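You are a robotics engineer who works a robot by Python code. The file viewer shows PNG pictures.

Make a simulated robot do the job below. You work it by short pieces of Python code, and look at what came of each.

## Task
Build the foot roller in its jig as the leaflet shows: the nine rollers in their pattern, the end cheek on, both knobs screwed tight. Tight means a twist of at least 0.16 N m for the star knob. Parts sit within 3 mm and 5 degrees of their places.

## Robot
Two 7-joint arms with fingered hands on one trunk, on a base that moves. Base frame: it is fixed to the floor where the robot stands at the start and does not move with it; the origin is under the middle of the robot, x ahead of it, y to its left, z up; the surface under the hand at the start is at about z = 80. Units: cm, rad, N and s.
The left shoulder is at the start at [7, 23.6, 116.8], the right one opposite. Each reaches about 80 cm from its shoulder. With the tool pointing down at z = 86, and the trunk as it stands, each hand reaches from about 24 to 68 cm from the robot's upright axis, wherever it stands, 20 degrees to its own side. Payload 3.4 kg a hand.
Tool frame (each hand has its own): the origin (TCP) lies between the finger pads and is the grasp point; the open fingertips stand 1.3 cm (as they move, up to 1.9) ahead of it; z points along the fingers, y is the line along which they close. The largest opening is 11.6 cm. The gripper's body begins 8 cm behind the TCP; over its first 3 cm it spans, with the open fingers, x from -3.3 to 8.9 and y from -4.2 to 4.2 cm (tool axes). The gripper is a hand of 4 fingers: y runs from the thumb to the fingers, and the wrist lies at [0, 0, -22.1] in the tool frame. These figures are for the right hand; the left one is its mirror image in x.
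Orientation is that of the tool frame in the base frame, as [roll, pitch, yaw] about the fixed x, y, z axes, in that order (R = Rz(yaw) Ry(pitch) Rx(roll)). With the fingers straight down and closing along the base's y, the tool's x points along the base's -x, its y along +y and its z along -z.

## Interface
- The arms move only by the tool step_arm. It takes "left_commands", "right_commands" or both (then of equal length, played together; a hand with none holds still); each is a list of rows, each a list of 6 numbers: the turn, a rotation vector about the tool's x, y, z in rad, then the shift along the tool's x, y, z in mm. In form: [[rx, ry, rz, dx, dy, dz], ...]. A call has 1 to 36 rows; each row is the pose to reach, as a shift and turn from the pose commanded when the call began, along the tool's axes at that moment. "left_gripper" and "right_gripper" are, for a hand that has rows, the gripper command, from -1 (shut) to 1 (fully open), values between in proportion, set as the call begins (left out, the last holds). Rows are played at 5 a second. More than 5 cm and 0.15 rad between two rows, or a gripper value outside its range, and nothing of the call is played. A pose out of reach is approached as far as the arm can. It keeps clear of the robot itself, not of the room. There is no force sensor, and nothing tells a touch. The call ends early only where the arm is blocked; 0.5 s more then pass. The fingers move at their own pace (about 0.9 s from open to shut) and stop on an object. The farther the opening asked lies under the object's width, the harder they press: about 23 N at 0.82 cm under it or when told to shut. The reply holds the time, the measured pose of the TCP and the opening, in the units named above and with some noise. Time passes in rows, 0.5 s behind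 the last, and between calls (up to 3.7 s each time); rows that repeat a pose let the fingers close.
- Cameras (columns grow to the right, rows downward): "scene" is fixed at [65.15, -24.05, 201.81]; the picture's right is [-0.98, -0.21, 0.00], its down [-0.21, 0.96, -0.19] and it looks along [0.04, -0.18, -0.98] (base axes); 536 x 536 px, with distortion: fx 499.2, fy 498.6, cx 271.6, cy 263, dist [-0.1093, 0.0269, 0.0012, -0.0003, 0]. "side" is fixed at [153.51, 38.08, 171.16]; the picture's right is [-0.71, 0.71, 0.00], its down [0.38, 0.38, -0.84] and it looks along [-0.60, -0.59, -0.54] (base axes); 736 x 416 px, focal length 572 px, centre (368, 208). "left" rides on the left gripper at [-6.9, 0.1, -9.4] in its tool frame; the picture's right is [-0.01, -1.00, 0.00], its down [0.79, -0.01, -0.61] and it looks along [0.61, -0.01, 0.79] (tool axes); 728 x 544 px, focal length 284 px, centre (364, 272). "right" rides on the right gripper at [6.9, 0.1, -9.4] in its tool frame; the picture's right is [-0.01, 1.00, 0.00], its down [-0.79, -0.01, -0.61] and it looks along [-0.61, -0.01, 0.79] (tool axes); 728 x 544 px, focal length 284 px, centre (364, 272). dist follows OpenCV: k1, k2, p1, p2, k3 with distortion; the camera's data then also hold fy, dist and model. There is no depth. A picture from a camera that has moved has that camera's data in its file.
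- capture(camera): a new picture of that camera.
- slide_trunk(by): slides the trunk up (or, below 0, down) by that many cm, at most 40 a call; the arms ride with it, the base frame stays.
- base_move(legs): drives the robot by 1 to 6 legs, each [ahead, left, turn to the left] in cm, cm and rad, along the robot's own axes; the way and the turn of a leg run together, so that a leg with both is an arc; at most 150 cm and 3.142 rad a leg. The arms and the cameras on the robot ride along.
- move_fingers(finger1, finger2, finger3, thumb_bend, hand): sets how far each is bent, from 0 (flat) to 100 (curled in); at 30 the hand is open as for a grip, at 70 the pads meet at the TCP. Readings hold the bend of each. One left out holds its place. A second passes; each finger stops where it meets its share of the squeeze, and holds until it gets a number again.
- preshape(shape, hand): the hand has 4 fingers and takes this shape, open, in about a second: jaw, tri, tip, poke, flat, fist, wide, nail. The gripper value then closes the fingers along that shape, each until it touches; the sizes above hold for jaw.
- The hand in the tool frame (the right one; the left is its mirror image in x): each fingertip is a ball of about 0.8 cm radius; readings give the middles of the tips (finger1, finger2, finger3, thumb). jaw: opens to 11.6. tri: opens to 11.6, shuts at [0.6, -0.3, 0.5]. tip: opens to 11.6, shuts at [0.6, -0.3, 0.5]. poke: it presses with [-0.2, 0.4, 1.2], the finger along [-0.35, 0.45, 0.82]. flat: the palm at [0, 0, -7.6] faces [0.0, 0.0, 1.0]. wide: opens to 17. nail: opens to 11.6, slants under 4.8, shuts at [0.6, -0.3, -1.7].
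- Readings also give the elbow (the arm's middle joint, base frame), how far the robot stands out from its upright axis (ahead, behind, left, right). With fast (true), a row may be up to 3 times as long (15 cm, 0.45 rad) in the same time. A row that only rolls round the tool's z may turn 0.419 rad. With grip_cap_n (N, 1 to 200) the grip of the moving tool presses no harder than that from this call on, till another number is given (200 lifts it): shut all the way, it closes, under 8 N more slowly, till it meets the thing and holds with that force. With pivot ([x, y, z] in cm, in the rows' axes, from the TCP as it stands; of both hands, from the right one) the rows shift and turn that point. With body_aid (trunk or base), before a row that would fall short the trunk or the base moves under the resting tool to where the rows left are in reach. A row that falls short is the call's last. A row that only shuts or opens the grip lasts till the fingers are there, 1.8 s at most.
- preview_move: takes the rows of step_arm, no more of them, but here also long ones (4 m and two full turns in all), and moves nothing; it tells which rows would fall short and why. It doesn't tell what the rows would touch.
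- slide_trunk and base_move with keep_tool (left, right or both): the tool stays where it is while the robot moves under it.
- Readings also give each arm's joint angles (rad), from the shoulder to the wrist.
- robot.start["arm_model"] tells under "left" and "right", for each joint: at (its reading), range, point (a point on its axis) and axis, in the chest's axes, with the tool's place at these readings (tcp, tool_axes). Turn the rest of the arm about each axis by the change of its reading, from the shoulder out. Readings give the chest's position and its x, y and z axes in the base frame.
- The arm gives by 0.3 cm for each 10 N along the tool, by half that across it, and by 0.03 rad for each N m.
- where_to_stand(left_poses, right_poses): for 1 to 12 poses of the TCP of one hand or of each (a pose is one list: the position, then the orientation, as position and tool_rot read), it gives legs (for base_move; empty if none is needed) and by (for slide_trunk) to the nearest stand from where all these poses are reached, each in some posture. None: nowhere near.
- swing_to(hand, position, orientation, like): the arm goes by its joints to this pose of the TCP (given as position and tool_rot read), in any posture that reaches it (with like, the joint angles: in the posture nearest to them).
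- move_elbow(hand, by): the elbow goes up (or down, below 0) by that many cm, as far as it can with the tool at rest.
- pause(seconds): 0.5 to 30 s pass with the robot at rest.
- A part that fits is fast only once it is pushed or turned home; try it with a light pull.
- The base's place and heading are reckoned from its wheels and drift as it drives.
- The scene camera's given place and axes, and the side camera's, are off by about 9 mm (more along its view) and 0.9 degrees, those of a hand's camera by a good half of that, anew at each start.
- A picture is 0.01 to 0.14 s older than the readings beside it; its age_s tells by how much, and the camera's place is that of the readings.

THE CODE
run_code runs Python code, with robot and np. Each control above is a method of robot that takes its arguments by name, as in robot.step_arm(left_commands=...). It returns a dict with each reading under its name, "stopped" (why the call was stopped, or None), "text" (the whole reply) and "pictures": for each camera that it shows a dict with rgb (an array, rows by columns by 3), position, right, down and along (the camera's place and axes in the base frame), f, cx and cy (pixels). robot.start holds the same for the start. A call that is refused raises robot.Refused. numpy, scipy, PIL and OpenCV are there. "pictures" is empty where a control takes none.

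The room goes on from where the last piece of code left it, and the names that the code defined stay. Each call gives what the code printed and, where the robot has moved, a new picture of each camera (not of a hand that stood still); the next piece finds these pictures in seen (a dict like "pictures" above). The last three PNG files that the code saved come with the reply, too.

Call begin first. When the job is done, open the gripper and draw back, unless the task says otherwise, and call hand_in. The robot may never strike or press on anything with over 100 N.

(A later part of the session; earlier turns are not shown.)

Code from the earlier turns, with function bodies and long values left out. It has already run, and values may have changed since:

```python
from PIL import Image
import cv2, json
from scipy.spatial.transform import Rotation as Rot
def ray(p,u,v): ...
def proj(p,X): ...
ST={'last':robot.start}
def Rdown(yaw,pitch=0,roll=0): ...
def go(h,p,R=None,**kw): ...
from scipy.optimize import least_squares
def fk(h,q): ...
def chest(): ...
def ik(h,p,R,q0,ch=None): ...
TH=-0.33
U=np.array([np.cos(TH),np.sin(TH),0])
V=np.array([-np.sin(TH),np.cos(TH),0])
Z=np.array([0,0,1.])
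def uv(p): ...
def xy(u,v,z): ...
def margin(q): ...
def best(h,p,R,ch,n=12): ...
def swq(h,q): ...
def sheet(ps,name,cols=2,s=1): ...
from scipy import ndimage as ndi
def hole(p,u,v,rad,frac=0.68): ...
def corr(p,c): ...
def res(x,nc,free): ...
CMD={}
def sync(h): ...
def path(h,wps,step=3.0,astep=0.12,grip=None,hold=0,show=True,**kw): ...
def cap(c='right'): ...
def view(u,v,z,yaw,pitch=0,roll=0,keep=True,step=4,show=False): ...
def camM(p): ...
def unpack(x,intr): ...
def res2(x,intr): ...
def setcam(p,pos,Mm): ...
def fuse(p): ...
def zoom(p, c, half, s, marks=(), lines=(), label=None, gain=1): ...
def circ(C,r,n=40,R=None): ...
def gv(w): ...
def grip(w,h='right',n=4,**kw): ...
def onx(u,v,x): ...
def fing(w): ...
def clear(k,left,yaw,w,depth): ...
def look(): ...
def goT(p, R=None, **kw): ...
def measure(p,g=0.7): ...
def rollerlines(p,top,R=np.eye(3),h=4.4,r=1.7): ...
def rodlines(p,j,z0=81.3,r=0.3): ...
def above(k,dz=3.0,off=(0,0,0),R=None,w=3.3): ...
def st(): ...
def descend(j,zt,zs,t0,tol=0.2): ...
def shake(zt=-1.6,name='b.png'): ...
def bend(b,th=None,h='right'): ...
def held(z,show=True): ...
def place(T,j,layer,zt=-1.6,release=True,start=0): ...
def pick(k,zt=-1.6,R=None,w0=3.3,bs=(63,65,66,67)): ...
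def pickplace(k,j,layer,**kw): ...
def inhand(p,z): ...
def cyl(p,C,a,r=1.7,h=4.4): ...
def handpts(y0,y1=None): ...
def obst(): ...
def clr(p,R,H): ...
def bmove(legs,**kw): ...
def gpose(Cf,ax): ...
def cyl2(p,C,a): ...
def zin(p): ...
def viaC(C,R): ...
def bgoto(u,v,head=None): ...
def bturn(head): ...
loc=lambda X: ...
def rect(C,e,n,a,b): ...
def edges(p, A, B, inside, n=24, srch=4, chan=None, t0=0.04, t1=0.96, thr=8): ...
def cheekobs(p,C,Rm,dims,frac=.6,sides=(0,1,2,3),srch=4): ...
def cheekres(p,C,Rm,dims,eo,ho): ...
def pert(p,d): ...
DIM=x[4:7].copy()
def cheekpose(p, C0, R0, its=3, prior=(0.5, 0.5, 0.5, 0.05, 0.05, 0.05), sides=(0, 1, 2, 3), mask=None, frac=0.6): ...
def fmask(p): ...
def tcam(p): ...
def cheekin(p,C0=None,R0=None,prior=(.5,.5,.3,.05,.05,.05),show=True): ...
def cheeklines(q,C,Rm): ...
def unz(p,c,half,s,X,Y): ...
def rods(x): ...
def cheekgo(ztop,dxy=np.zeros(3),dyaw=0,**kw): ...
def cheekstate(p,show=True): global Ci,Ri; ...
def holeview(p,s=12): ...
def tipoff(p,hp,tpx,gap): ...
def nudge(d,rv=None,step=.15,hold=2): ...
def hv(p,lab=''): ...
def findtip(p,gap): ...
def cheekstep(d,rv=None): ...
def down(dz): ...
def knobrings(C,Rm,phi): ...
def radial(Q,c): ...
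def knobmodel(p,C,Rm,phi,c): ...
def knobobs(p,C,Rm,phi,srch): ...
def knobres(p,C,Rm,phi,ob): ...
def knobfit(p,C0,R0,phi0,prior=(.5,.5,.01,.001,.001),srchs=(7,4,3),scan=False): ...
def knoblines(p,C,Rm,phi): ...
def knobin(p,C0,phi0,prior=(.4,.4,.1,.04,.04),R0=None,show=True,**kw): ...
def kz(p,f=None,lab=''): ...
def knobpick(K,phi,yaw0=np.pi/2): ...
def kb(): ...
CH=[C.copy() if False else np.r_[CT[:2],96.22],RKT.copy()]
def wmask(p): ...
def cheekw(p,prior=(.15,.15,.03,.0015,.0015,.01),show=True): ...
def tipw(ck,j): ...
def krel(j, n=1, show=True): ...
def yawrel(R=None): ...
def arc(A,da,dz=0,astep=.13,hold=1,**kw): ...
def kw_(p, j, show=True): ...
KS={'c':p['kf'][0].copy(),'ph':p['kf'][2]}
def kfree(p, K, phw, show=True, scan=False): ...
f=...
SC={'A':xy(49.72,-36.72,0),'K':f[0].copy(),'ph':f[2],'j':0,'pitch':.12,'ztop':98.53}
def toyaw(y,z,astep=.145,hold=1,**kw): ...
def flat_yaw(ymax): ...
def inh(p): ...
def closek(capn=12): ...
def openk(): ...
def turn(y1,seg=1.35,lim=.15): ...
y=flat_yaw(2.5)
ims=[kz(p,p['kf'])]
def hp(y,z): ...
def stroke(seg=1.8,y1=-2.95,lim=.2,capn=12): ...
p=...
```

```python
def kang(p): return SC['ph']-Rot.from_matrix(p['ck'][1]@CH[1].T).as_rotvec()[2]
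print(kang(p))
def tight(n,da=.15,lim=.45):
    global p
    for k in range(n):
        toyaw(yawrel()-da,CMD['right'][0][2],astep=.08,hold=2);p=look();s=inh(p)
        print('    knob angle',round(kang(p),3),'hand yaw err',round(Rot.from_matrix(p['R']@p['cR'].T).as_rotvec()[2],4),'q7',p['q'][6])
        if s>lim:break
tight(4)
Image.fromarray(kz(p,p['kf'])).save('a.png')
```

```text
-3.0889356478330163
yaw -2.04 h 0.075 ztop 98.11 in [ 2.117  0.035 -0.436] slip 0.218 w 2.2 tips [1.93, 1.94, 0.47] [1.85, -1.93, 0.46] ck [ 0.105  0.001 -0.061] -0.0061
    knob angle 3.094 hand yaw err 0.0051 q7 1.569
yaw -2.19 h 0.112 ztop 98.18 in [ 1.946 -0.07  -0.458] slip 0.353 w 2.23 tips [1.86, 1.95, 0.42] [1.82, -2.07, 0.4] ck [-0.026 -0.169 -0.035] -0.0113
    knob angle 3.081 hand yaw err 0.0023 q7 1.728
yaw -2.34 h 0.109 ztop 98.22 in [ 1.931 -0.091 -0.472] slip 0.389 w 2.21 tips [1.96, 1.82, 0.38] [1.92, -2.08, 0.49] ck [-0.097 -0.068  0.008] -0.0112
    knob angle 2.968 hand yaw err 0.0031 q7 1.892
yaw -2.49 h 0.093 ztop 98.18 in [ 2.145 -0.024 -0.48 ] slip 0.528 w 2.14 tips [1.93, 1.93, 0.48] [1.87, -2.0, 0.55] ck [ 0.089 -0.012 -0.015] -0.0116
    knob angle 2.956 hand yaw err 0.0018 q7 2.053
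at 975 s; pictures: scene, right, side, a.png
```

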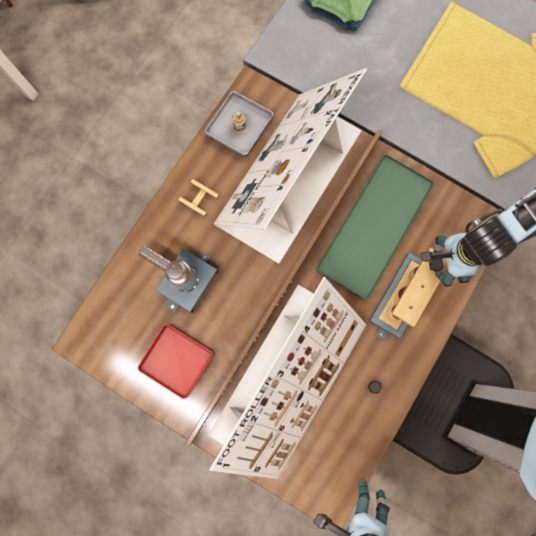

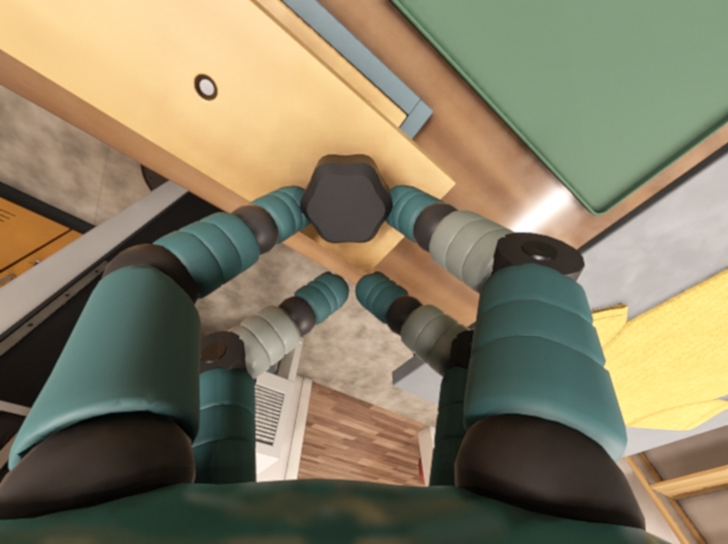

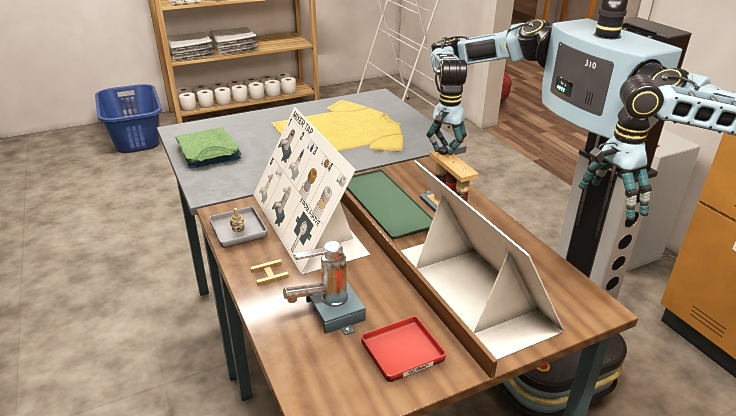

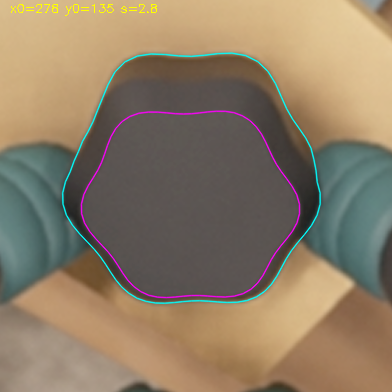

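```python
def bgmask(p):
    m=np.ones((544,728),np.uint8)*255
    cv2.fillPoly(m,[np.array([[0,544],[0,420],[60,230],[230,170],[290,140],[400,140],[480,170],[620,225],[670,420],[680,470],[728,480],[728,544]])],0)
    m[470:]=0;m[:6]=0;m[:,:6]=0;m[:,-6:]=0
    # leave the cheek out: it may rock in the jig
    q=proj(p,rect(CH[0],CH[1][:,0],CH[1][:,1],DIM[0]+.6,DIM[1]+.6))
    return m,q
def depthpts(p,px):
    X=[];far=[]
    for u_,v_ in px:
        o,d=ray(p,u_,v_)
        t=(96.2-o[2])/d[2] if d[2]<0 else 1e3;Q=CH[1].T@(o+d*t-CH[0])
        if abs(Q[0])<DIM[0]+.7 and abs(Q[1])<DIM[1]+.7: X.append([np.nan]*3);continue
        t=(80.3-o[2])/d[2] if d[2]<-.05 else 1e3;Q=uv(o+d*t)
        if abs(Q[0]-49.5)<4.5 and abs(Q[1]+31.2)<10.5: X.append([np.nan]*3);continue
        if not(Q[0]>34.8 and Q[0]<110 and Q[1]>-130 and Q[1]<25): t=min((0-o[2])/d[2] if d[2]<-.05 else 250,250)
        X.append(o+d*t)
    return np.array(X)
def relmo(a,b,show=True):
    ga,gb=[cv2.cvtColor(x['rgb'],cv2.COLOR_RGB2GRAY) for x in(a,b)]
    m,_=bgmask(a);px=cv2.goodFeaturesToTrack(ga,400,.004,7,mask=m,blockSize=7)
    nx,s_,_=cv2.calcOpticalFlowPyrLK(ga,gb,px,None,winSize=(15,15),maxLevel=2,criteria=(3,50,.001))
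    px=px[s_[:,0]==1,0];nx=nx[s_[:,0]==1,0];X=depthpts(a,px);ok=~np.isnan(X[:,0]);X,px,nx=X[ok],px[ok],nx[ok]
    base=proj(a,X);c=a['p']
    def res(d):
        Rm=Rot.from_rotvec(d[3:]).as_matrix();Xr=(X-c-d[:3])@Rm+c
        return ((proj(a,Xr)-base)-(nx-px)).ravel()/.12
    so=least_squares(res,np.zeros(6),loss='cauchy',x_scale=[.05]*3+[.002]*3);d=so.x
    sd=np.sqrt(np.diag(np.linalg.inv(so.jac.T@so.jac)))
    if show:print('  moved (tool axes)',a['R'].T@d[:3],'rot(uvz)',np.round(uv(d[3:]*1000),2),'mrad; sd',np.round(sd[[0,1,5]]*[1,1,1000],3),len(X),round(np.median(np.abs(so.fun))*.12,3))
    return d
pa=look();pa2=look();relmo(pa,pa2)
pb=openk();relmo(pa,pb);print(pa['q'],pb['q'],kang(pb))
```

```text
moved (tool axes) [-0.027  0.008 -0.054] rot(uvz) [ 0.64 -1.01  0.72] mrad; sd [0.014 0.012 0.356] 69 8.976
yaw -2.49 K [ 49.448 -36.612  98.257] h 0.093 phw 2.946 rel cheek [5.402 0.077 1.974] | in [ 2.011 -0.01  -0.362] axis cmd [ 49.659 -36.754  98.19 ] (71, 46, 0.34)
  moved (tool axes) [0.035 0.103 0.052] rot(uvz) [ 1.22  1.83 -2.75] mrad; sd [0.012 0.012 0.291] 62 9.238
[ 1.084  0.915 -1.143  2.135  1.337 -1.749  2.053] [ 1.084  0.915 -1.141  2.136  1.339 -1.749  2.054] 2.95504834940948
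at 977 s; pictures: scene, right, side
```

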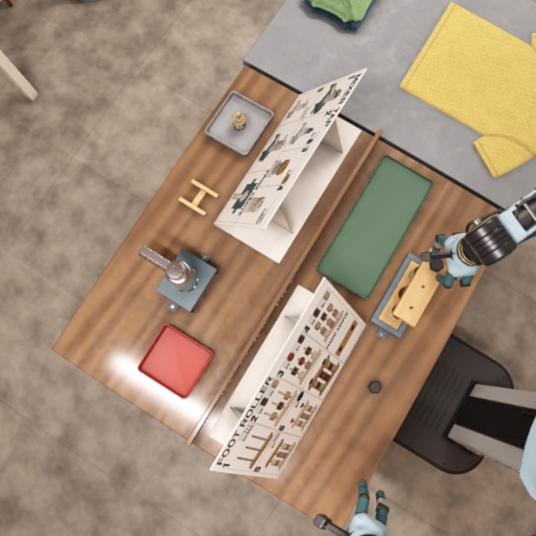

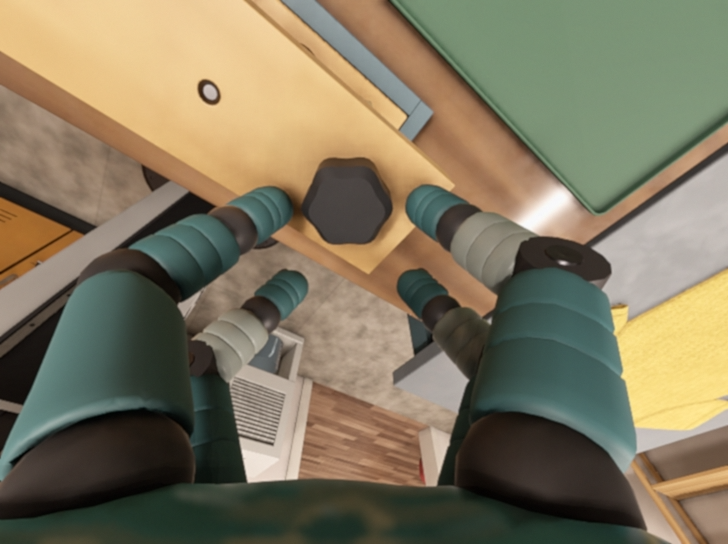

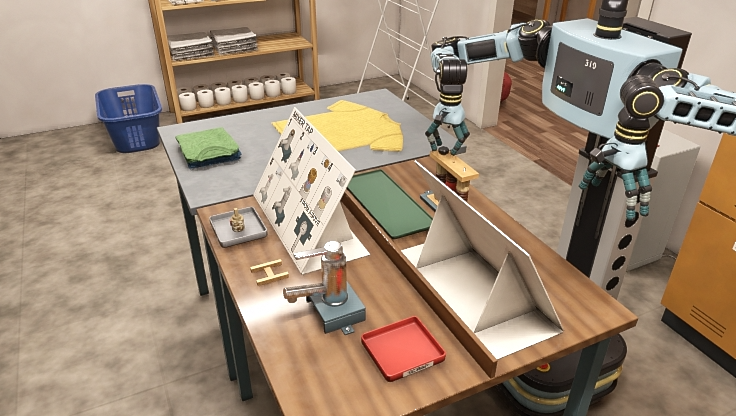

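```python
ga,gb=[cv2.cvtColor(x['rgb'],cv2.COLOR_RGB2GRAY) for x in(pa,pa2)]
m,_=bgmask(pa);px=cv2.goodFeaturesToTrack(ga,400,.004,7,mask=m,blockSize=7)
nx,s_,_=cv2.calcOpticalFlowPyrLK(ga,gb,px,None,winSize=(15,15),maxLevel=2,criteria=(3,50,.001))
print(len(px),(nx-px)[:20,0],np.abs(ga.astype(int)-gb).mean(),cv2.__version__)
sheet([pa,pa2],'a.png',2)
```

```text
136 [[ -0.067  -0.032]
 [  0.221   0.001]
 [ -0.057   0.025]
 [  0.     -0.477]
 [  0.072   0.12 ]
 [  0.409  -0.096]
 [ -0.69    0.021]
 [  0.735  -0.54 ]
 [  0.426   0.671]
 [ -0.309  -0.296]
 [ -0.007   0.037]
 [  0.265  -0.041]
 [  0.438  -0.44 ]
 [  0.385   0.081]
 [  0.043   0.001]
 [ -1.23    0.365]
 [ -1.62   -1.761]
 [  1.177   0.892]
 [111.085 119.407]
 [-29.577 -10.629]] 11.119853951195863 4.12.0
at 977 s; pictures: a.png
```

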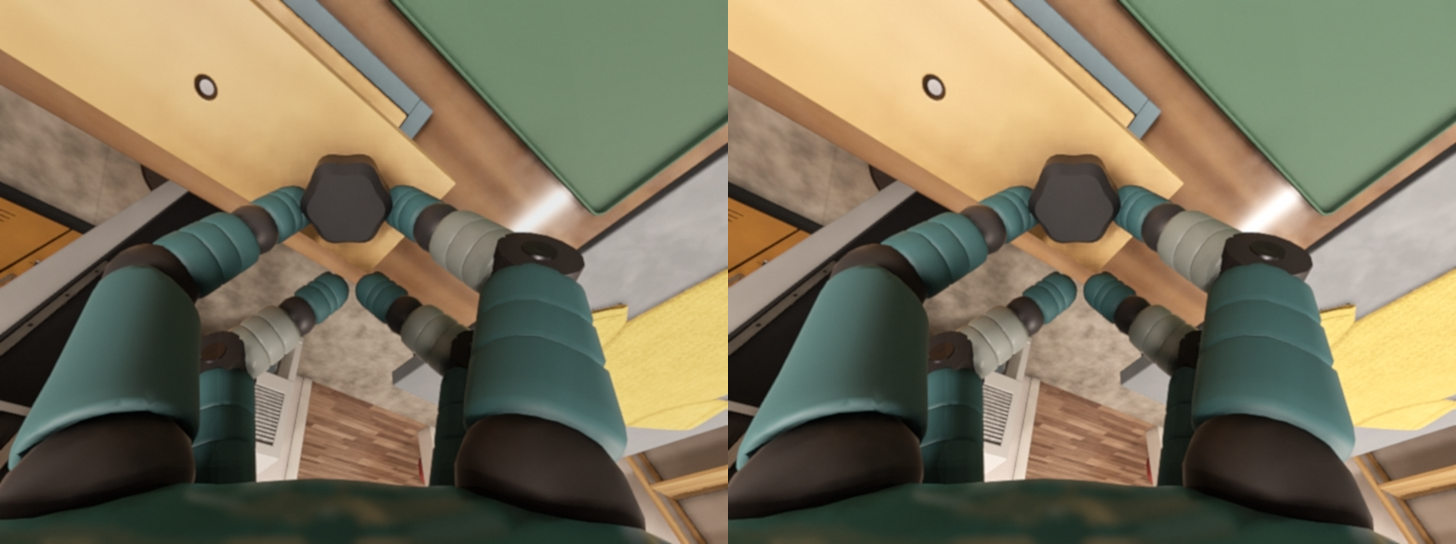

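```python
def bp(p):
    g=np.log(p['rgb'].astype(np.float32).mean(2)+8);return cv2.GaussianBlur(g,(0,0),1.2)-cv2.GaussianBlur(g,(0,0),3.5)
def relmo(a,b,show=True):
    m,_=bgmask(a);cv2.fillPoly(m,[np.array([[310,355],[395,355],[412,400],[415,462],[272,462],[280,392]])],255)
    A,B=bp(a),bp(b);gy,gx=np.gradient(A);vv,uu=np.nonzero((m>0)&(np.hypot(gx,gy)>.002))
    dc=np.stack([(uu-a['cx'])/a['f'],(vv-a['cy'])/a['f'],np.ones(len(uu))],1)@np.array([a['right'],a['down'],a['along']]);o=a['position']
    dz=np.minimum(dc[:,2],-1e-3);on=lambda z:o+dc*((z-o[2])/dz)[:,None]
    Q=(on(96.2)-CH[0])@CH[1];bad=(abs(Q[:,0])<DIM[0]+.8)&(abs(Q[:,1])<DIM[1]+.8)
    X=on(80.3);Qu,Qv=X@U,X@V;bad|=(abs(Qu-49.5)<3.2)&(abs(Qv+31.2)<9.2)
    for z in(84,88,92):
        Q=(on(z)-CH[0])@CH[1];bad|=(abs(Q[:,0])<7.5)&(abs(Q[:,1])<2.2)
    tb=(Qu>34.8)&(Qu<110)&(Qv>-130)&(Qv<25);X=np.where(tb[:,None],X,o+dc*np.minimum(-o[2]/dz,200)[:,None])
    X,uu,vv=X[~bad],uu[~bad],vv[~bad];base=proj(a,X);c=a['p']
    fl=lambda d:proj(a,(X-c-d[:3])@Rot.from_rotvec(d[3:]).as_matrix()+c)-base
    Jf=np.stack([fl(np.eye(6)[k]*1e-4)/1e-4 for k in range(6)],2);J=gx[vv,uu,None]*Jf[:,0]+gy[vv,uu,None]*Jf[:,1]
    d=np.zeros(6)
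    for it in range(25):
        F=fl(d);r=A[vv,uu]-ndi.map_coordinates(B,[vv+F[:,1],uu+F[:,0]],order=3 if it>20 else 1,mode='nearest')
        s=1.5*np.median(abs(r))+1e-5;w=1/(1+(r/(3*s))**2);H=(J*w[:,None]).T@J;d+=np.linalg.solve(H,(J*w[:,None]).T@r)
    if show:print('  moved (tool axes)',a['R'].T@d[:3],'rot(uvz) mrad',np.round(uv(d[3:]*1000),2),len(X),round(s,4))
    return d
relmo(pa,pa2);relmo(pa,pb);relmo(pa2,pb);
```

```text
moved (tool axes) [ 0. -0. -0.] rot(uvz) mrad [ 0.   -0.01  0.01] 66536 0.0018
  moved (tool axes) [ 0.066 -0.053 -0.09 ] rot(uvz) mrad [ 1.21 -0.27 -1.58] 66536 0.0027
  moved (tool axes) [ 0.066 -0.053 -0.09 ] rot(uvz) mrad [ 1.21 -0.27 -1.58] 65853 0.0025
at 977 s; pictures: none, as the robot has not moved
```

```python
OFF=[2.08]
def hp(y,z): R=Rdown(TH+y);return SC['A']-R@[OFF[0],0,0]+Z*z,R
y=flat_yaw(1.0);print(y)
SC['ztop']=98.19
toyaw(y,SC['ztop']-.25,hold=1)
OFF[0]=0;go('right',*hp(y,SC['ztop']-.25),step=.7,hold=3,show=False)
p=look();f=kfree(p,SC['K'],SC['ph']);SC['K'],SC['ph']=f[0].copy(),f[2]
Image.fromarray(zoom(p,(352,260),(200,190),2,lines=list(knoblines(p,*f[:3]))+cheeklines(p,*p['ck']),gain=1.2)).save('a.png')
```

```text
0.13473041201541935
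yaw 0.13 K [ 49.509 -36.702  98.211] h 0.006 phw 2.943 rel cheek [5.422 0.05  1.889] | in [-0.008  0.045 -0.222] axis cmd [ 49.722 -36.674  98.162] (57, 42, 0.37)
at 983 s; pictures: scene, right, side, a.png
```

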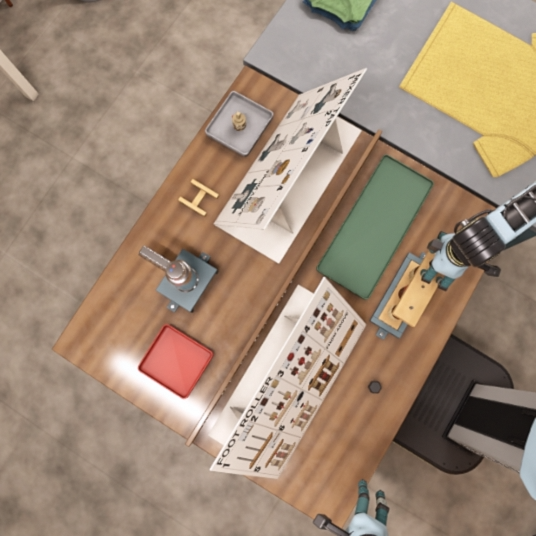

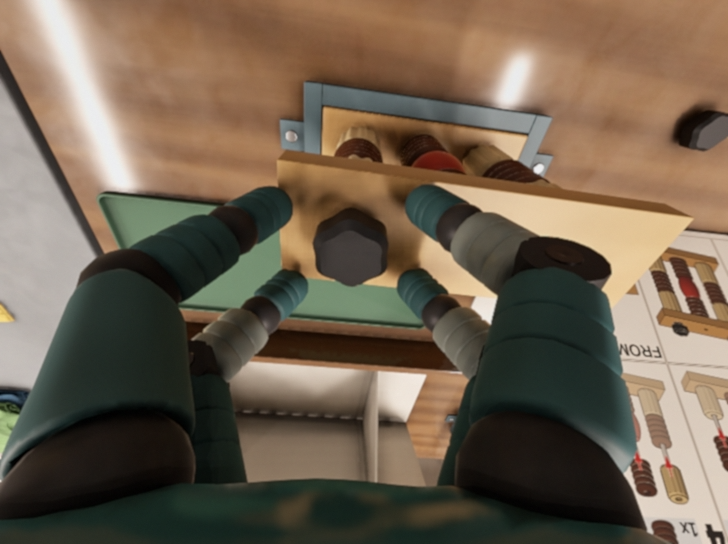

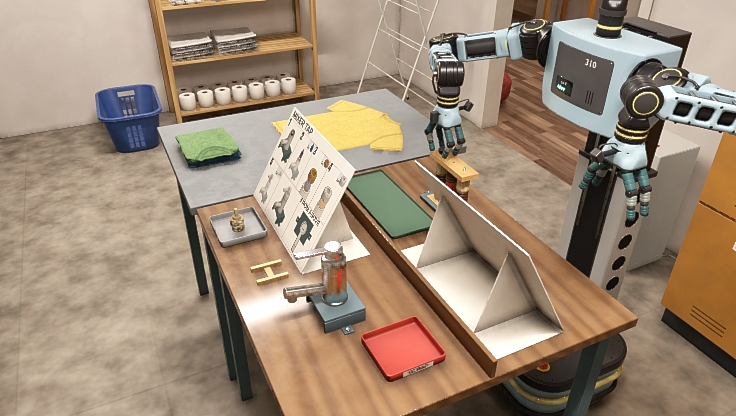

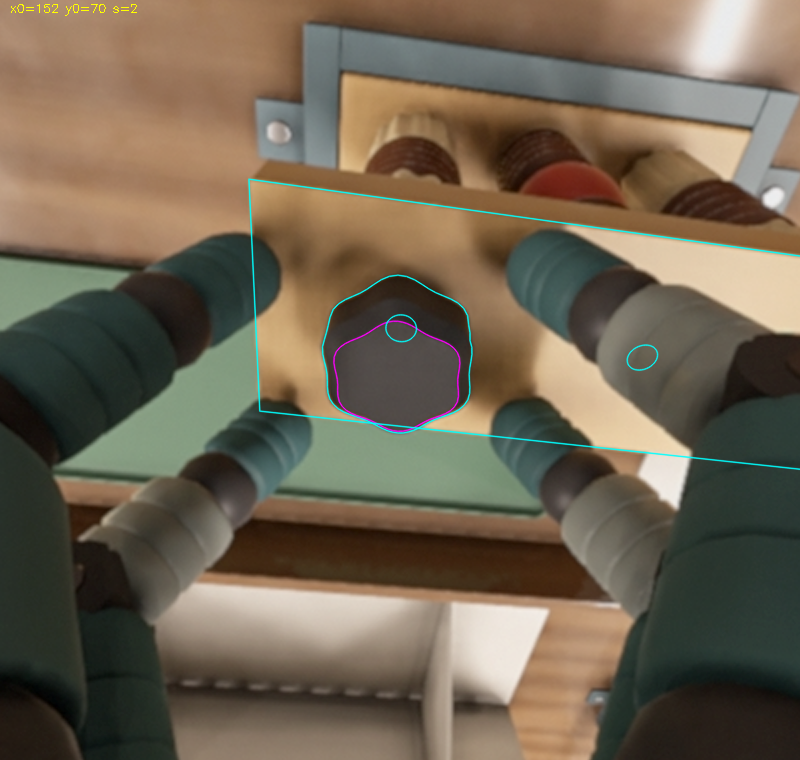

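```python
ZG=[SC['ztop']-.37]
def twist(da,capn=12,w=-1):
    global p
    y=flat_yaw(yawrel()+.55);toyaw(y,ZG[0],hold=2);p0=look();f=kfree(p0,SC['K'],SC['ph'],show=False);SC['K'],SC['ph']=f[0].copy(),f[2];a0=kang(p0)
    grip(2.2,n=3,grip_cap_n=capn);path('right',[CMD['right']],grip=-1,hold=4,show=False,grip_cap_n=capn);st()
    p1=look();print('closing:',end='');relmo(p0,p1)
    toyaw(y-da,ZG[0],astep=.04,hold=2);st();p2=look()
    grip(4.0,n=5);p3=look();print('release:',end='');d=relmo(p2,p3)
    f=kfree(p3,SC['K'],SC['ph']-da/2,scan=True);SC['K'],SC['ph']=f[0].copy(),f[2]
    print('knob advanced',round(a0-kang(p3),3),'of',da,' twist est',round(-d[5]/.03,3),'cheek yaw',[round(Rot.from_matrix(cheekw(q,show=False)[1]@CH[1].T).as_rotvec()[2],4) for q in(p0,p1,p2,p3)])
    p=p3
    return [zoom(q,(352,245),90,2,gain=1.4) for q in(p1,p2,p3)]
sheet(twist(.2),'a.png',3)
```

```text
988.0 0.3 [[1.91, 0.75, 0.26], [-1.89, 0.65, 0.31], [-1.86, -0.53, 0.25], [1.84, -0.56, 0.29]] [71.0, 71.0, 71.0, 74.0]
closing:  moved (tool axes) [-0.021  0.045  0.104] rot(uvz) mrad [ 3.54 -2.24 -6.85] 92344 0.0033
989.6 0.33 [[1.91, 0.75, 0.26], [-1.89, 0.65, 0.31], [-1.86, -0.53, 0.25], [1.84, -0.56, 0.29]] [71.0, 71.0, 71.0, 74.0]
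release:  moved (tool axes) [-0.032 -0.096 -0.086] rot(uvz) mrad [ 0.34 -2.38 -5.26] 80988 0.0034
yaw -0.07 K [ 49.586 -36.721  98.118] h -0.002 phw 2.813 rel cheek [5.426 0.06  1.879] | in [ 0.064  0.021 -0.396] axis cmd [ 49.658 -36.695  98.216] (56, 39, 0.41)
knob advanced 0.132 of 0.2  twist est 0.175 cheek yaw [np.float64(-0.0104), np.float64(-0.0063), np.float64(-0.0149), np.float64(-0.0081)]
at 992 s; pictures: scene, right, side, a.png
```

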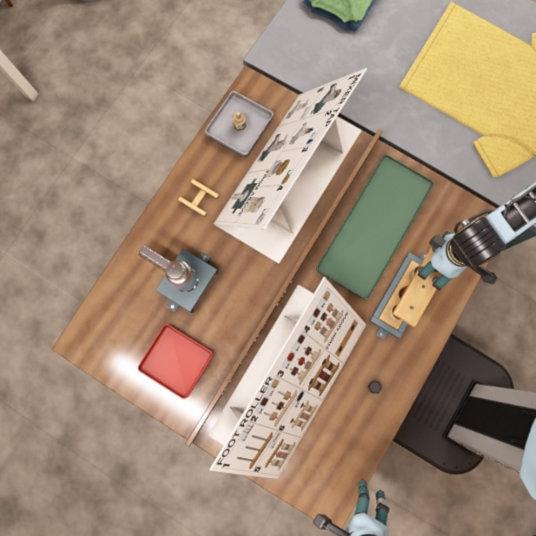

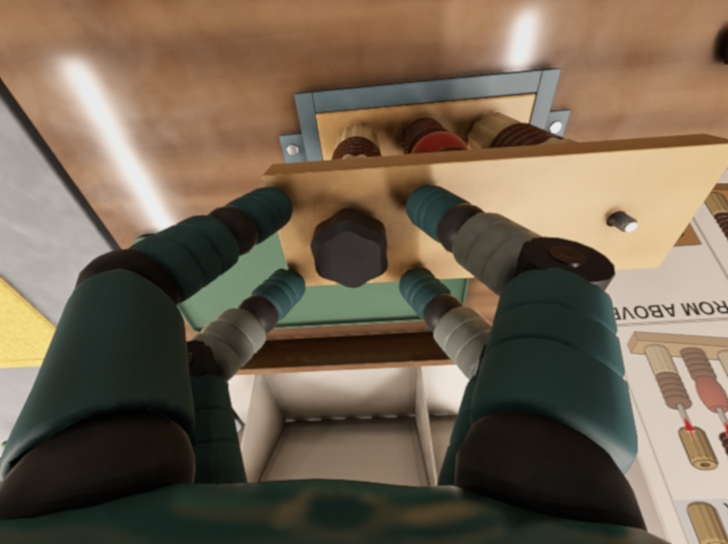

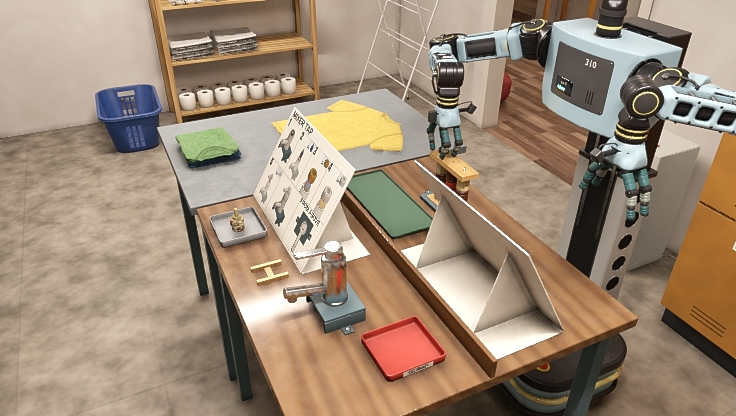

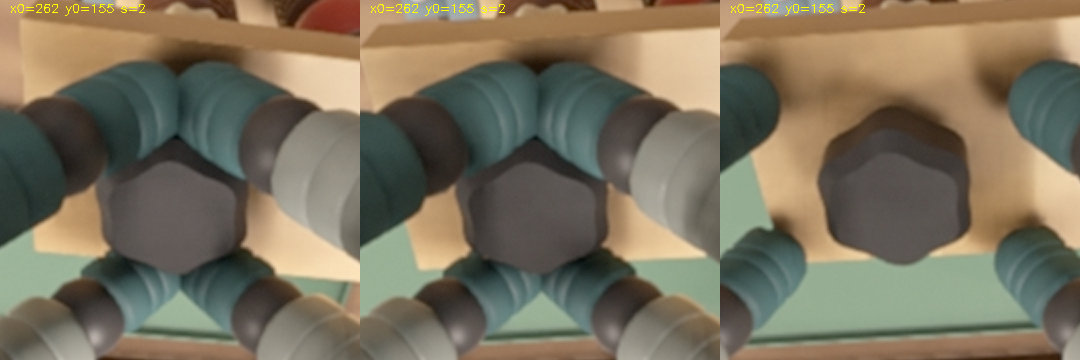

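```python
def twist(da,capn=12,lead=.035):
    global p
    y=flat_yaw(yawrel()+.55)-lead;toyaw(y+.1,ZG[0],hold=0);toyaw(y,ZG[0],astep=.05,hold=2);p0=look();f=kfree(p0,SC['K'],SC['ph'],show=False);SC['K'],SC['ph']=f[0].copy(),f[2];a0=kang(p0)
    print('in tool',p0['kt'])
    grip(2.2,n=3,grip_cap_n=capn);path('right',[CMD['right']],grip=-1,hold=4,show=False,grip_cap_n=capn);st()
    p1=look();print('closing:',end='');relmo(p0,p1)
    toyaw(y-da,ZG[0],astep=.04,hold=2);st();p2=look()
    grip(4.0,n=5);p3=look();print('release:',end='');d=relmo(p2,p3)
    f=kfree(p3,SC['K'],SC['ph']-da/2,scan=True);SC['K'],SC['ph']=f[0].copy(),f[2]
    print('q7 back',round(p3['q'][6]-p2['q'][6],4),'knob advanced',round(a0-kang(p3),3),'of',da+lead,' twist est',round(-d[5]/.03,3),'cheek yaw',[round(float(Rot.from_matrix(cheekw(q,show=False)[1]@CH[1].T).as_rotvec()[2]),4) for q in(p0,p1,p2,p3)])
    p=p3
    return [zoom(q,(352,245),90,2,gain=1.4) for q in(p1,p2,p3)]
sheet(twist(.22),'a.png',3)
```

```text
in tool [ 0.02   0.019 -0.397]
997.8 0.51 [[1.86, 0.93, 0.42], [-1.9, 0.59, 0.32], [-1.91, -0.57, 0.36], [1.88, -0.65, 0.42]] [69.0, 72.0, 71.0, 75.0]
closing:  moved (tool axes) [-0.028  0.074  0.1  ] rot(uvz) mrad [0.44 1.86 0.78] 83590 0.0029
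999.4 0.51 [[1.92, 0.76, 0.26], [-1.9, 0.59, 0.32], [-1.89, -0.52, 0.19], [1.96, -0.69, 0.29]] [70.0, 71.0, 72.0, 69.0]
release:  moved (tool axes) [ 0.047 -0.084 -0.198] rot(uvz) mrad [ 0.34  0.22 -3.34] 76378 0.0036
yaw -0.25 K [ 49.529 -36.855  98.115] h 0.0 phw 2.757 rel cheek [5.433 0.06  1.88 ] | in [ 0.047 -0.008 -0.335] axis cmd [ 49.673 -36.716  98.155] (57, 44, 0.38)
q7 back 0.005 knob advanced 0.057 of 0.255  twist est 0.111 cheek yaw [-0.0066, -0.004, -0.0121, -0.0057]
at 1002 s; pictures: scene, right, side, a.png
```

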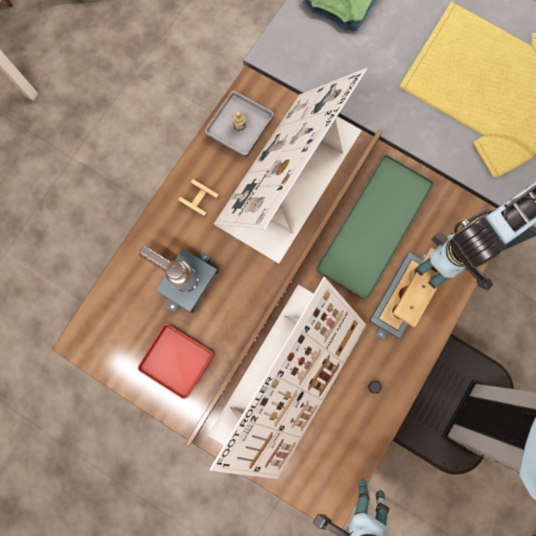

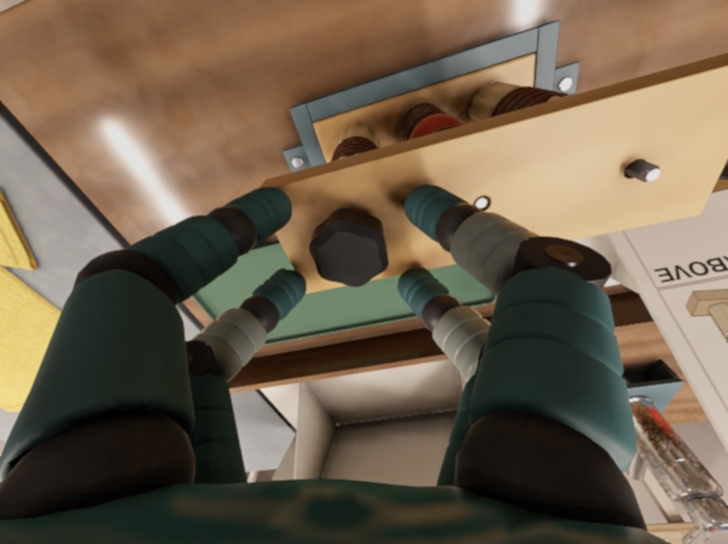

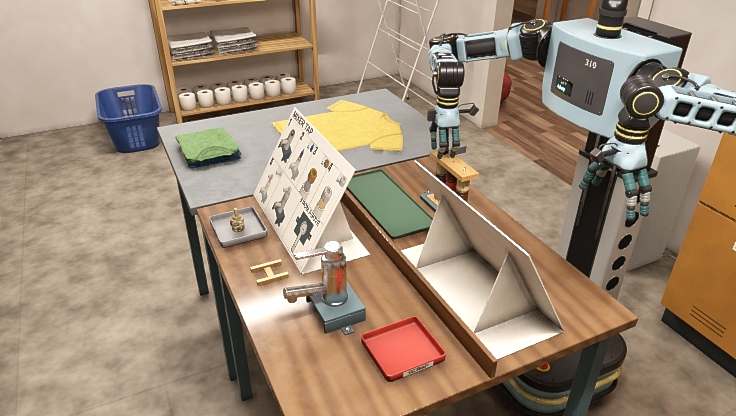

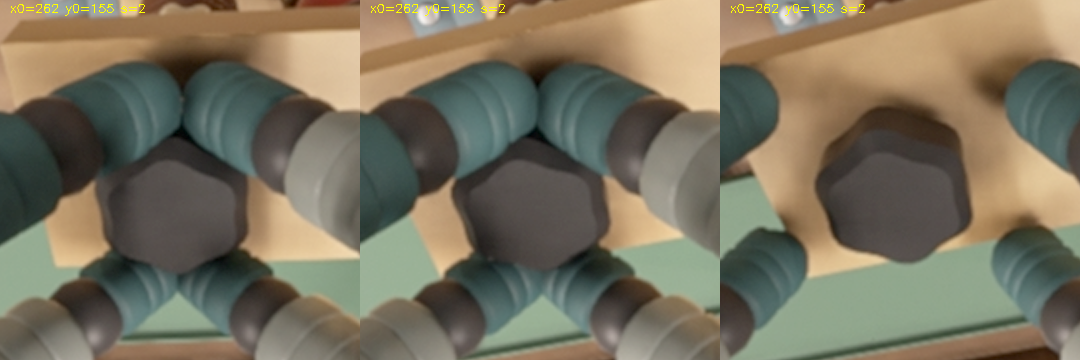

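```python
def twist2(da,capn=200,lead=.035,off=2.08,w=None,steps=1):
    global p
    y=flat_yaw(yawrel()+.55)-lead
    if OFF[0]!=off: OFF[0]=off;go('right',*hp(yawrel(),ZG[0]),step=.7,hold=0,show=False)
    toyaw(y+.1,ZG[0],hold=0);toyaw(y,ZG[0],astep=.05,hold=2);p0=look();f=kfree(p0,SC['K'],SC['ph'],show=False);SC['K'],SC['ph']=f[0].copy(),f[2];a0=kang(p0)
    print('in tool',p0['kt'])
    grip(3.1,n=2,grip_cap_n=capn);path('right',[CMD['right']],grip=-1 if w is None else gv(w),hold=4,show=False,grip_cap_n=capn);st()
    p1=look();print('closing:',end='');relmo(p0,p1)
    for k in range(steps):
        toyaw(y-da*(k+1)/steps,ZG[0],astep=.08,hold=0);p2=look()
        if off>1:
            if k==0:KS['ph']=2.094+lead
            inh(p2)
    st()
    grip(4.0,n=5);p3=look();print('release:',end='');d=relmo(p2,p3)
    f=kfree(p3,SC['K'],SC['ph']-(da/2 if off<1 else 0),scan=True);SC['K'],SC['ph']=f[0].copy(),f[2]
    print('q7 back',round(p3['q'][6]-p2['q'][6],4),'knob advanced',round(a0-kang(p3),3),'of',da+lead,' twist est',round(-d[5]/.03,3),'cheek yaw',[round(float(Rot.from_matrix(cheekw(q,show=False)[1]@CH[1].T).as_rotvec()[2]),4) for q in(p0,p1,p2,p3)])
    p=p3
    return [zoom(q,(352,225),90,2,gain=1.4) for q in(p1,p2,p3)]
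ZG[0]=SC['ztop']-.34
sheet(twist2(.4,w=1.6,steps=2),'a.png',3)
```

```text
in tool [ 2.14  -0.018 -0.376]
1008.0 2.06 [[1.89, 1.92, 0.39], [-1.89, 0.65, -0.04], [-1.93, -0.62, 0.07], [1.85, -1.97, 0.51]] [63.0, 72.0, 72.0, 62.0]
closing:  moved (tool axes) [-0.026  0.036  0.055] rot(uvz) mrad [ 0.04 -0.82  0.14] 64141 0.0027
yaw -0.29 h 0.060 ztop 98.23 in [ 2.253  0.034 -0.469] slip 0.142 w 2.08 tips [1.89, 1.92, 0.39] [1.73, -1.87, 0.42] ck [-0.106 -0.15   0.074] -0.0068
yaw -0.49 h -0.160 ztop 98.10 in [ 2.277 -0.032 -0.26 ] slip 0.150 w 2.03 tips [1.89, 1.92, 0.39] [1.79, -1.91, 0.4] ck [-0.071  0.025  0.162] -0.0129
1010.6 2.03 [[1.89, 1.92, 0.39], [-1.87, 0.47, -0.04], [-1.93, -0.69, -0.05], [1.79, -1.91, 0.4]] [63.0, 72.0, 72.0, 62.0]
release:  moved (tool axes) [ 0.001  0.044 -0.092] rot(uvz) mrad [ 1.77  0.53 -7.08] 70190 0.0038
yaw -0.49 K [ 49.576 -36.7    98.124] h 0.049 phw -1.684 rel cheek [5.413 0.037 1.93 ] | in [ 2.087 -0.031 -0.281] axis cmd [ 49.699 -36.744  98.131] (61, 60, 0.34)
q7 back 0.003 knob advanced 4.436 of 0.43500000000000005  twist est 0.236 cheek yaw [-0.0065, -0.0054, -0.0129, -0.0116]
at 1013 s; pictures: scene, right, side, a.png
```

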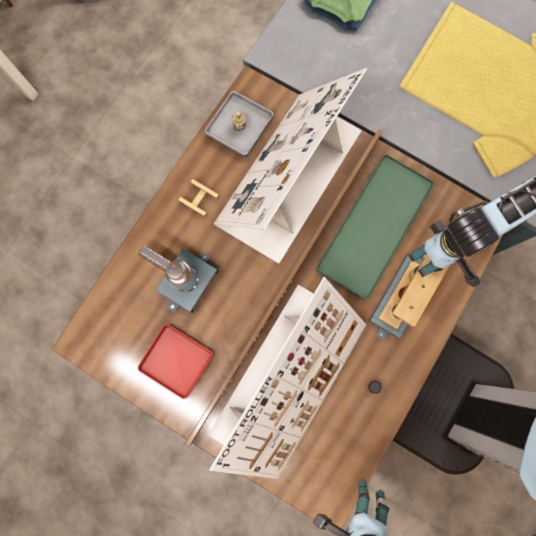

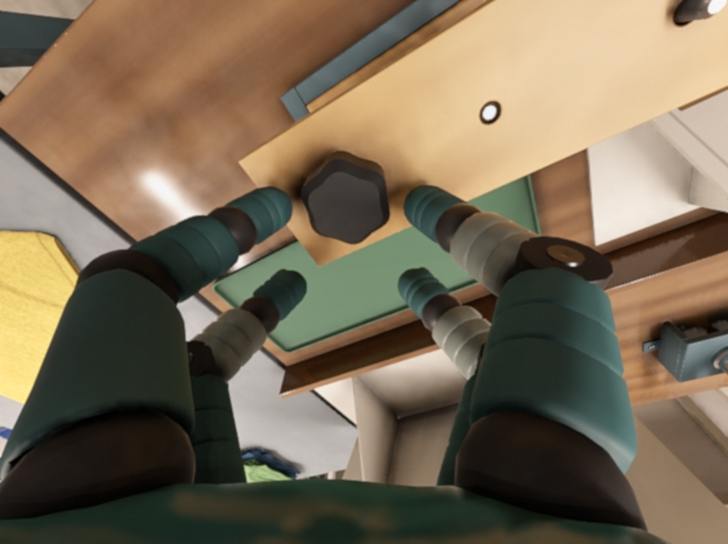

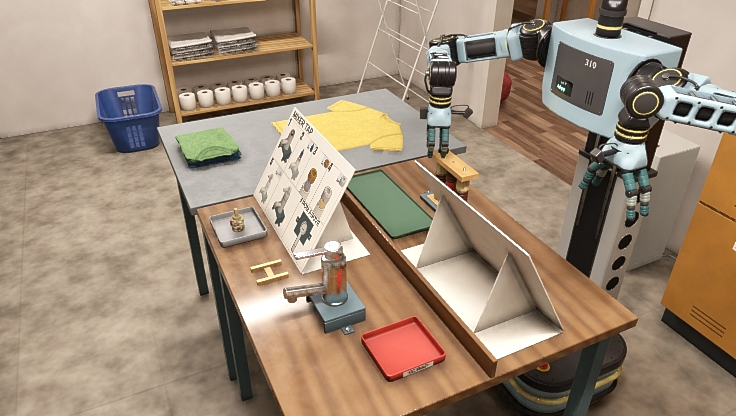

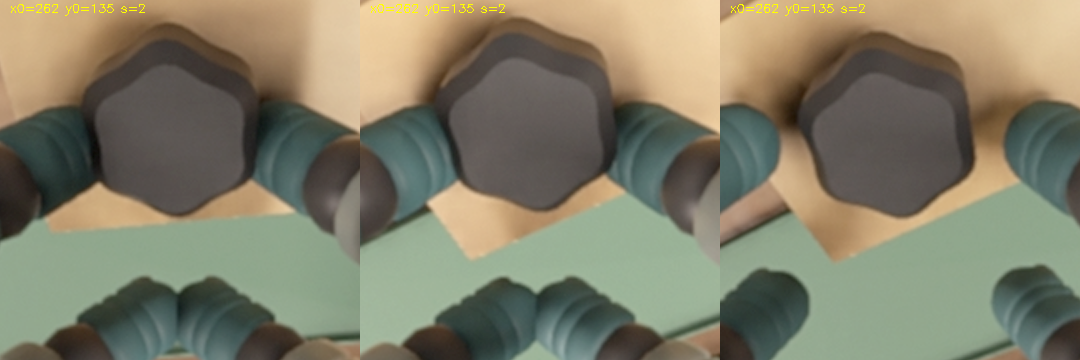

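```python
sheet(twist2(.4,w=1.6,steps=2),'a.png',3)
```

```text
in tool [ 2.078 -0.013 -0.323]
1018.2 1.89 [[1.88, 1.99, 0.49], [-1.95, 0.72, 0.17], [-1.83, -0.7, 0.15], [1.87, -1.92, 0.54]] [62.0, 71.0, 71.0, 63.0]
closing:  moved (tool axes) [-0.127 -0.019  0.102] rot(uvz) mrad [ 1.58 -1.38  1.92] 71389 0.0044
yaw -0.54 h 0.056 ztop 98.18 in [ 2.253  0.021 -0.411] slip 0.208 w 1.9 tips [1.88, 1.99, 0.49] [1.78, -1.87, 0.52] ck [-0.028 -0.064  0.029] -0.0128
yaw -0.74 h 0.028 ztop 98.24 in [ 2.189  0.074 -0.463] slip 0.374 w 1.89 tips [1.9, 1.69, 0.37] [1.77, -1.91, 0.36] ck [-0.302  0.063  0.116] -0.0106
1020.5 1.89 [[1.9, 1.69, 0.37], [-1.91, 0.69, 0.08], [-1.83, -0.7, 0.15], [1.77, -1.91, 0.36]] [64.0, 71.0, 71.0, 62.0]
release:  moved (tool axes) [ 0.177  0.102 -0.044] rot(uvz) mrad [ 1.04  1.57 -8.7 ] 72960 0.004
yaw -0.74 K [ 49.492 -36.638  98.113] h 0.029 phw -1.696 rel cheek [5.42  0.042 1.912] | in [ 2.128 -0.007 -0.339] axis cmd [ 49.68  -36.693  98.189] (67, 60, 0.41)
q7 back 0.012 knob advanced 0.013 of 0.43500000000000005  twist est 0.29 cheek yaw [-0.0104, -0.0129, -0.0106, -0.0093]
at 1022 s; pictures: scene, right, side, a.png
```

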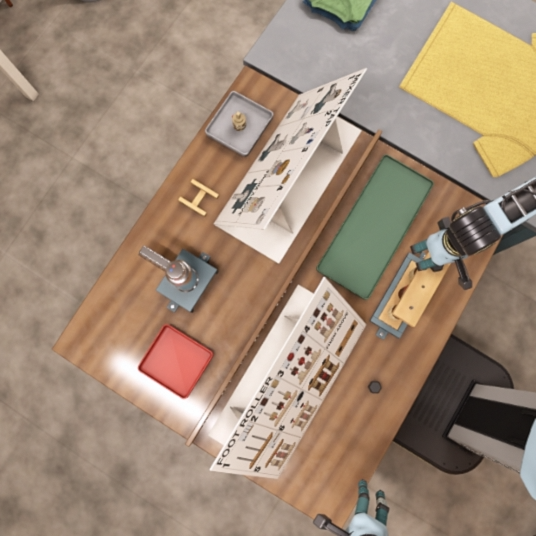

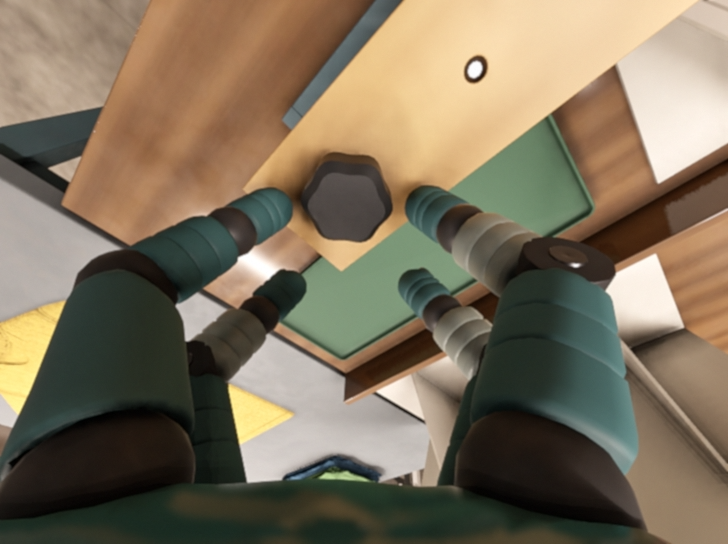

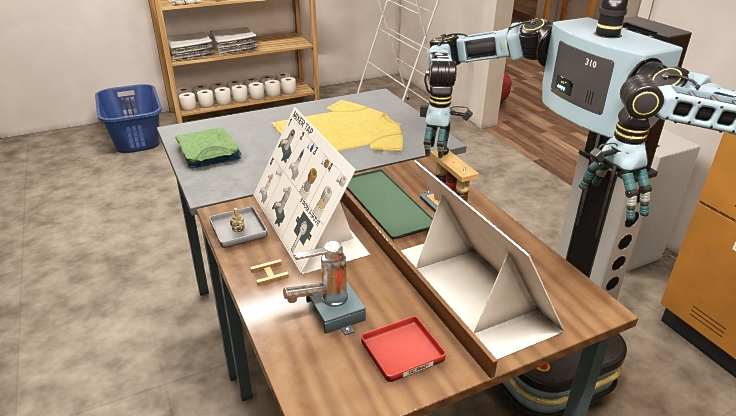

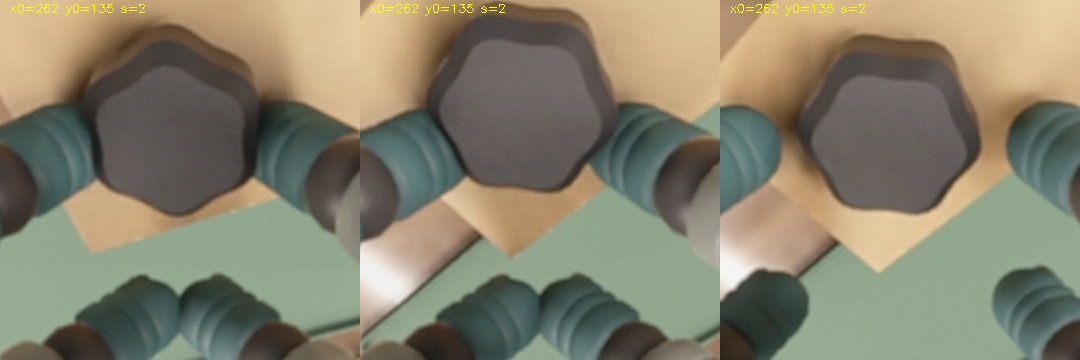

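```python
ZG[0]=SC['ztop']-.37
sheet(twist2(.25,off=0,lead=.03),'a.png',3)
```

```text
in tool [-0.     0.064 -0.397]
1029.8 0.61 [[1.94, 0.6, 0.21], [-1.89, 0.49, 0.19], [-1.91, -0.61, 0.11], [1.89, -0.52, 0.16]] [72.0, 72.0, 72.0, 69.0]
closing:  moved (tool axes) [-0.022  0.053  0.175] rot(uvz) mrad [-0.89  0.06  2.77] 79356 0.0037
1031.2 0.02 [[1.88, 0.72, 0.49], [-1.87, 0.68, 0.53], [-1.98, -0.6, 0.43], [1.79, -0.81, 0.47]] [70.0, 70.0, 71.0, 70.0]
release:  moved (tool axes) [-0.094 -0.073  0.097] rot(uvz) mrad [ 0.3  -0.47 -5.7 ] 76565 0.004
yaw -0.6 K [ 49.526 -36.723  98.216] h 0.032 phw -1.891 rel cheek [5.42  0.037 1.911] | in [ 0.031 -0.015 -0.384] axis cmd [ 49.686 -36.714  98.204] (63, 48, 0.36)
q7 back 0.004 knob advanced 0.189 of 0.28  twist est 0.19 cheek yaw [-0.0126, -0.0058, -0.0136, -0.0118]
at 1034 s; pictures: scene, right, side, a.png
```

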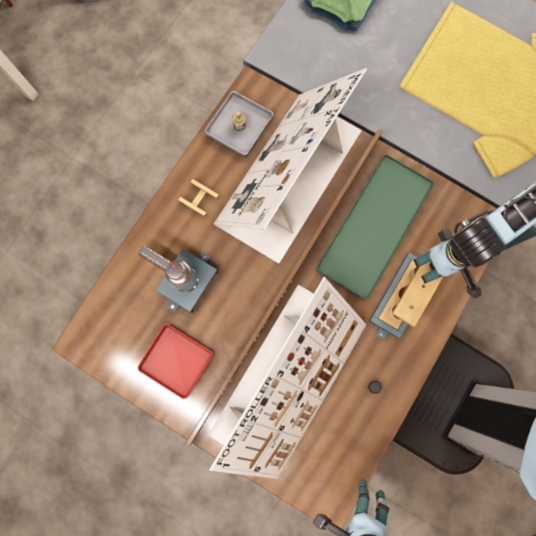

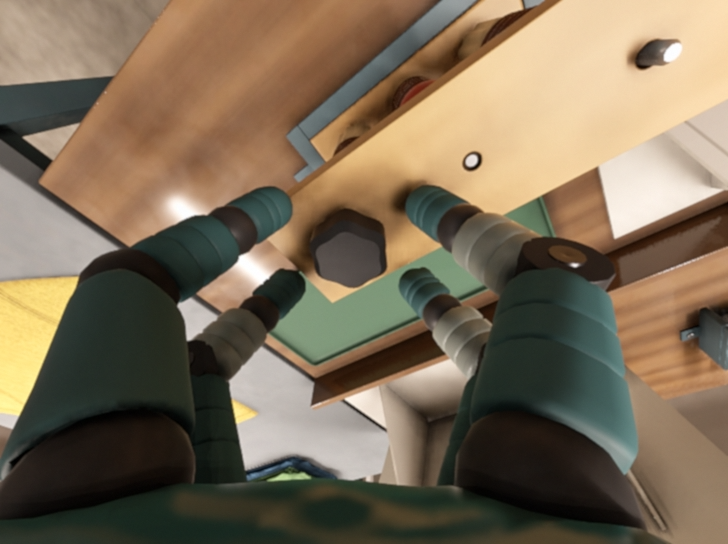

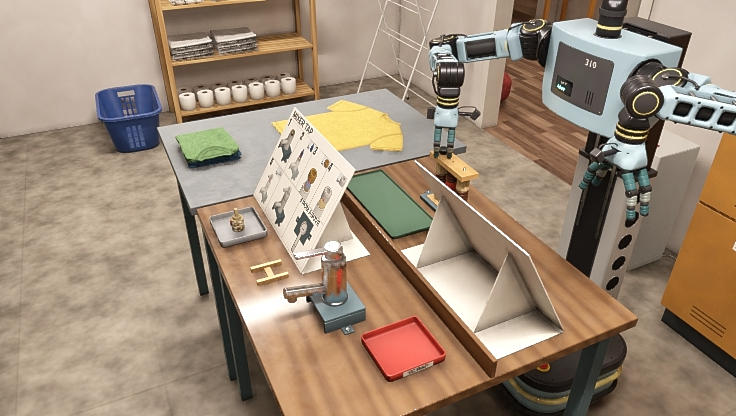

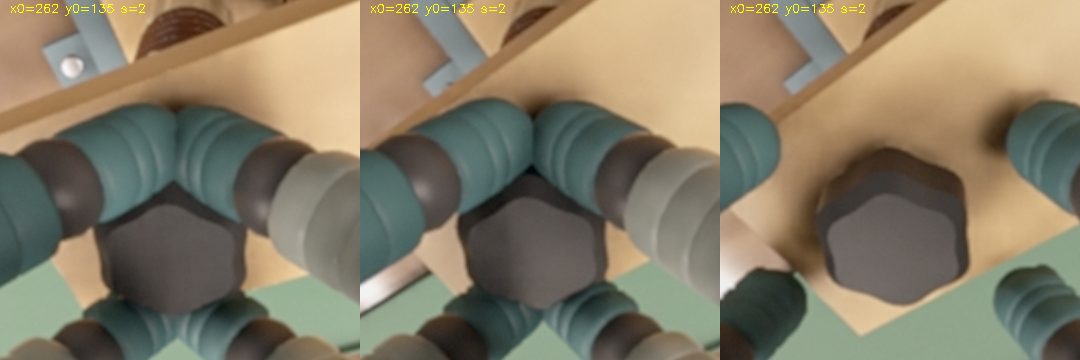

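```python
sheet(twist2(.25,off=0,lead=.03),'a.png',3)
```

```text
in tool [ 0.013 -0.035 -0.304]
1039.7 0.49 [[1.77, 0.57, 0.32], [-1.87, 0.51, 0.22], [-1.87, -0.5, 0.23], [1.92, -0.52, 0.23]] [71.0, 72.0, 72.0, 77.0]
closing:  moved (tool axes) [0.013 0.006 0.122] rot(uvz) mrad [-0.05  0.13  2.83] 76408 0.0034
1040.9 0.5 [[1.97, 0.56, 0.25], [-1.88, 0.55, 0.15], [-1.85, -0.5, 0.21], [1.92, -0.52, 0.23]] [72.0, 71.0, 72.0, 77.0]
release:  moved (tool axes) [-0.067  0.016  0.003] rot(uvz) mrad [-0.84 -0.89 -9.13] 79205 0.0041
yaw -0.79 K [ 49.535 -36.797  98.189] h 0.05 phw -2.051 rel cheek [5.404 0.026 1.931] | in [ 0.062 -0.082 -0.396] axis cmd [ 49.618 -36.733  98.216] (69, 48, 0.29)
q7 back 0.004 knob advanced 0.156 of 0.28  twist est 0.304 cheek yaw [-0.0119, -0.0114, -0.0131, -0.0115]
at 1043 s; pictures: scene, right, side, a.png
```

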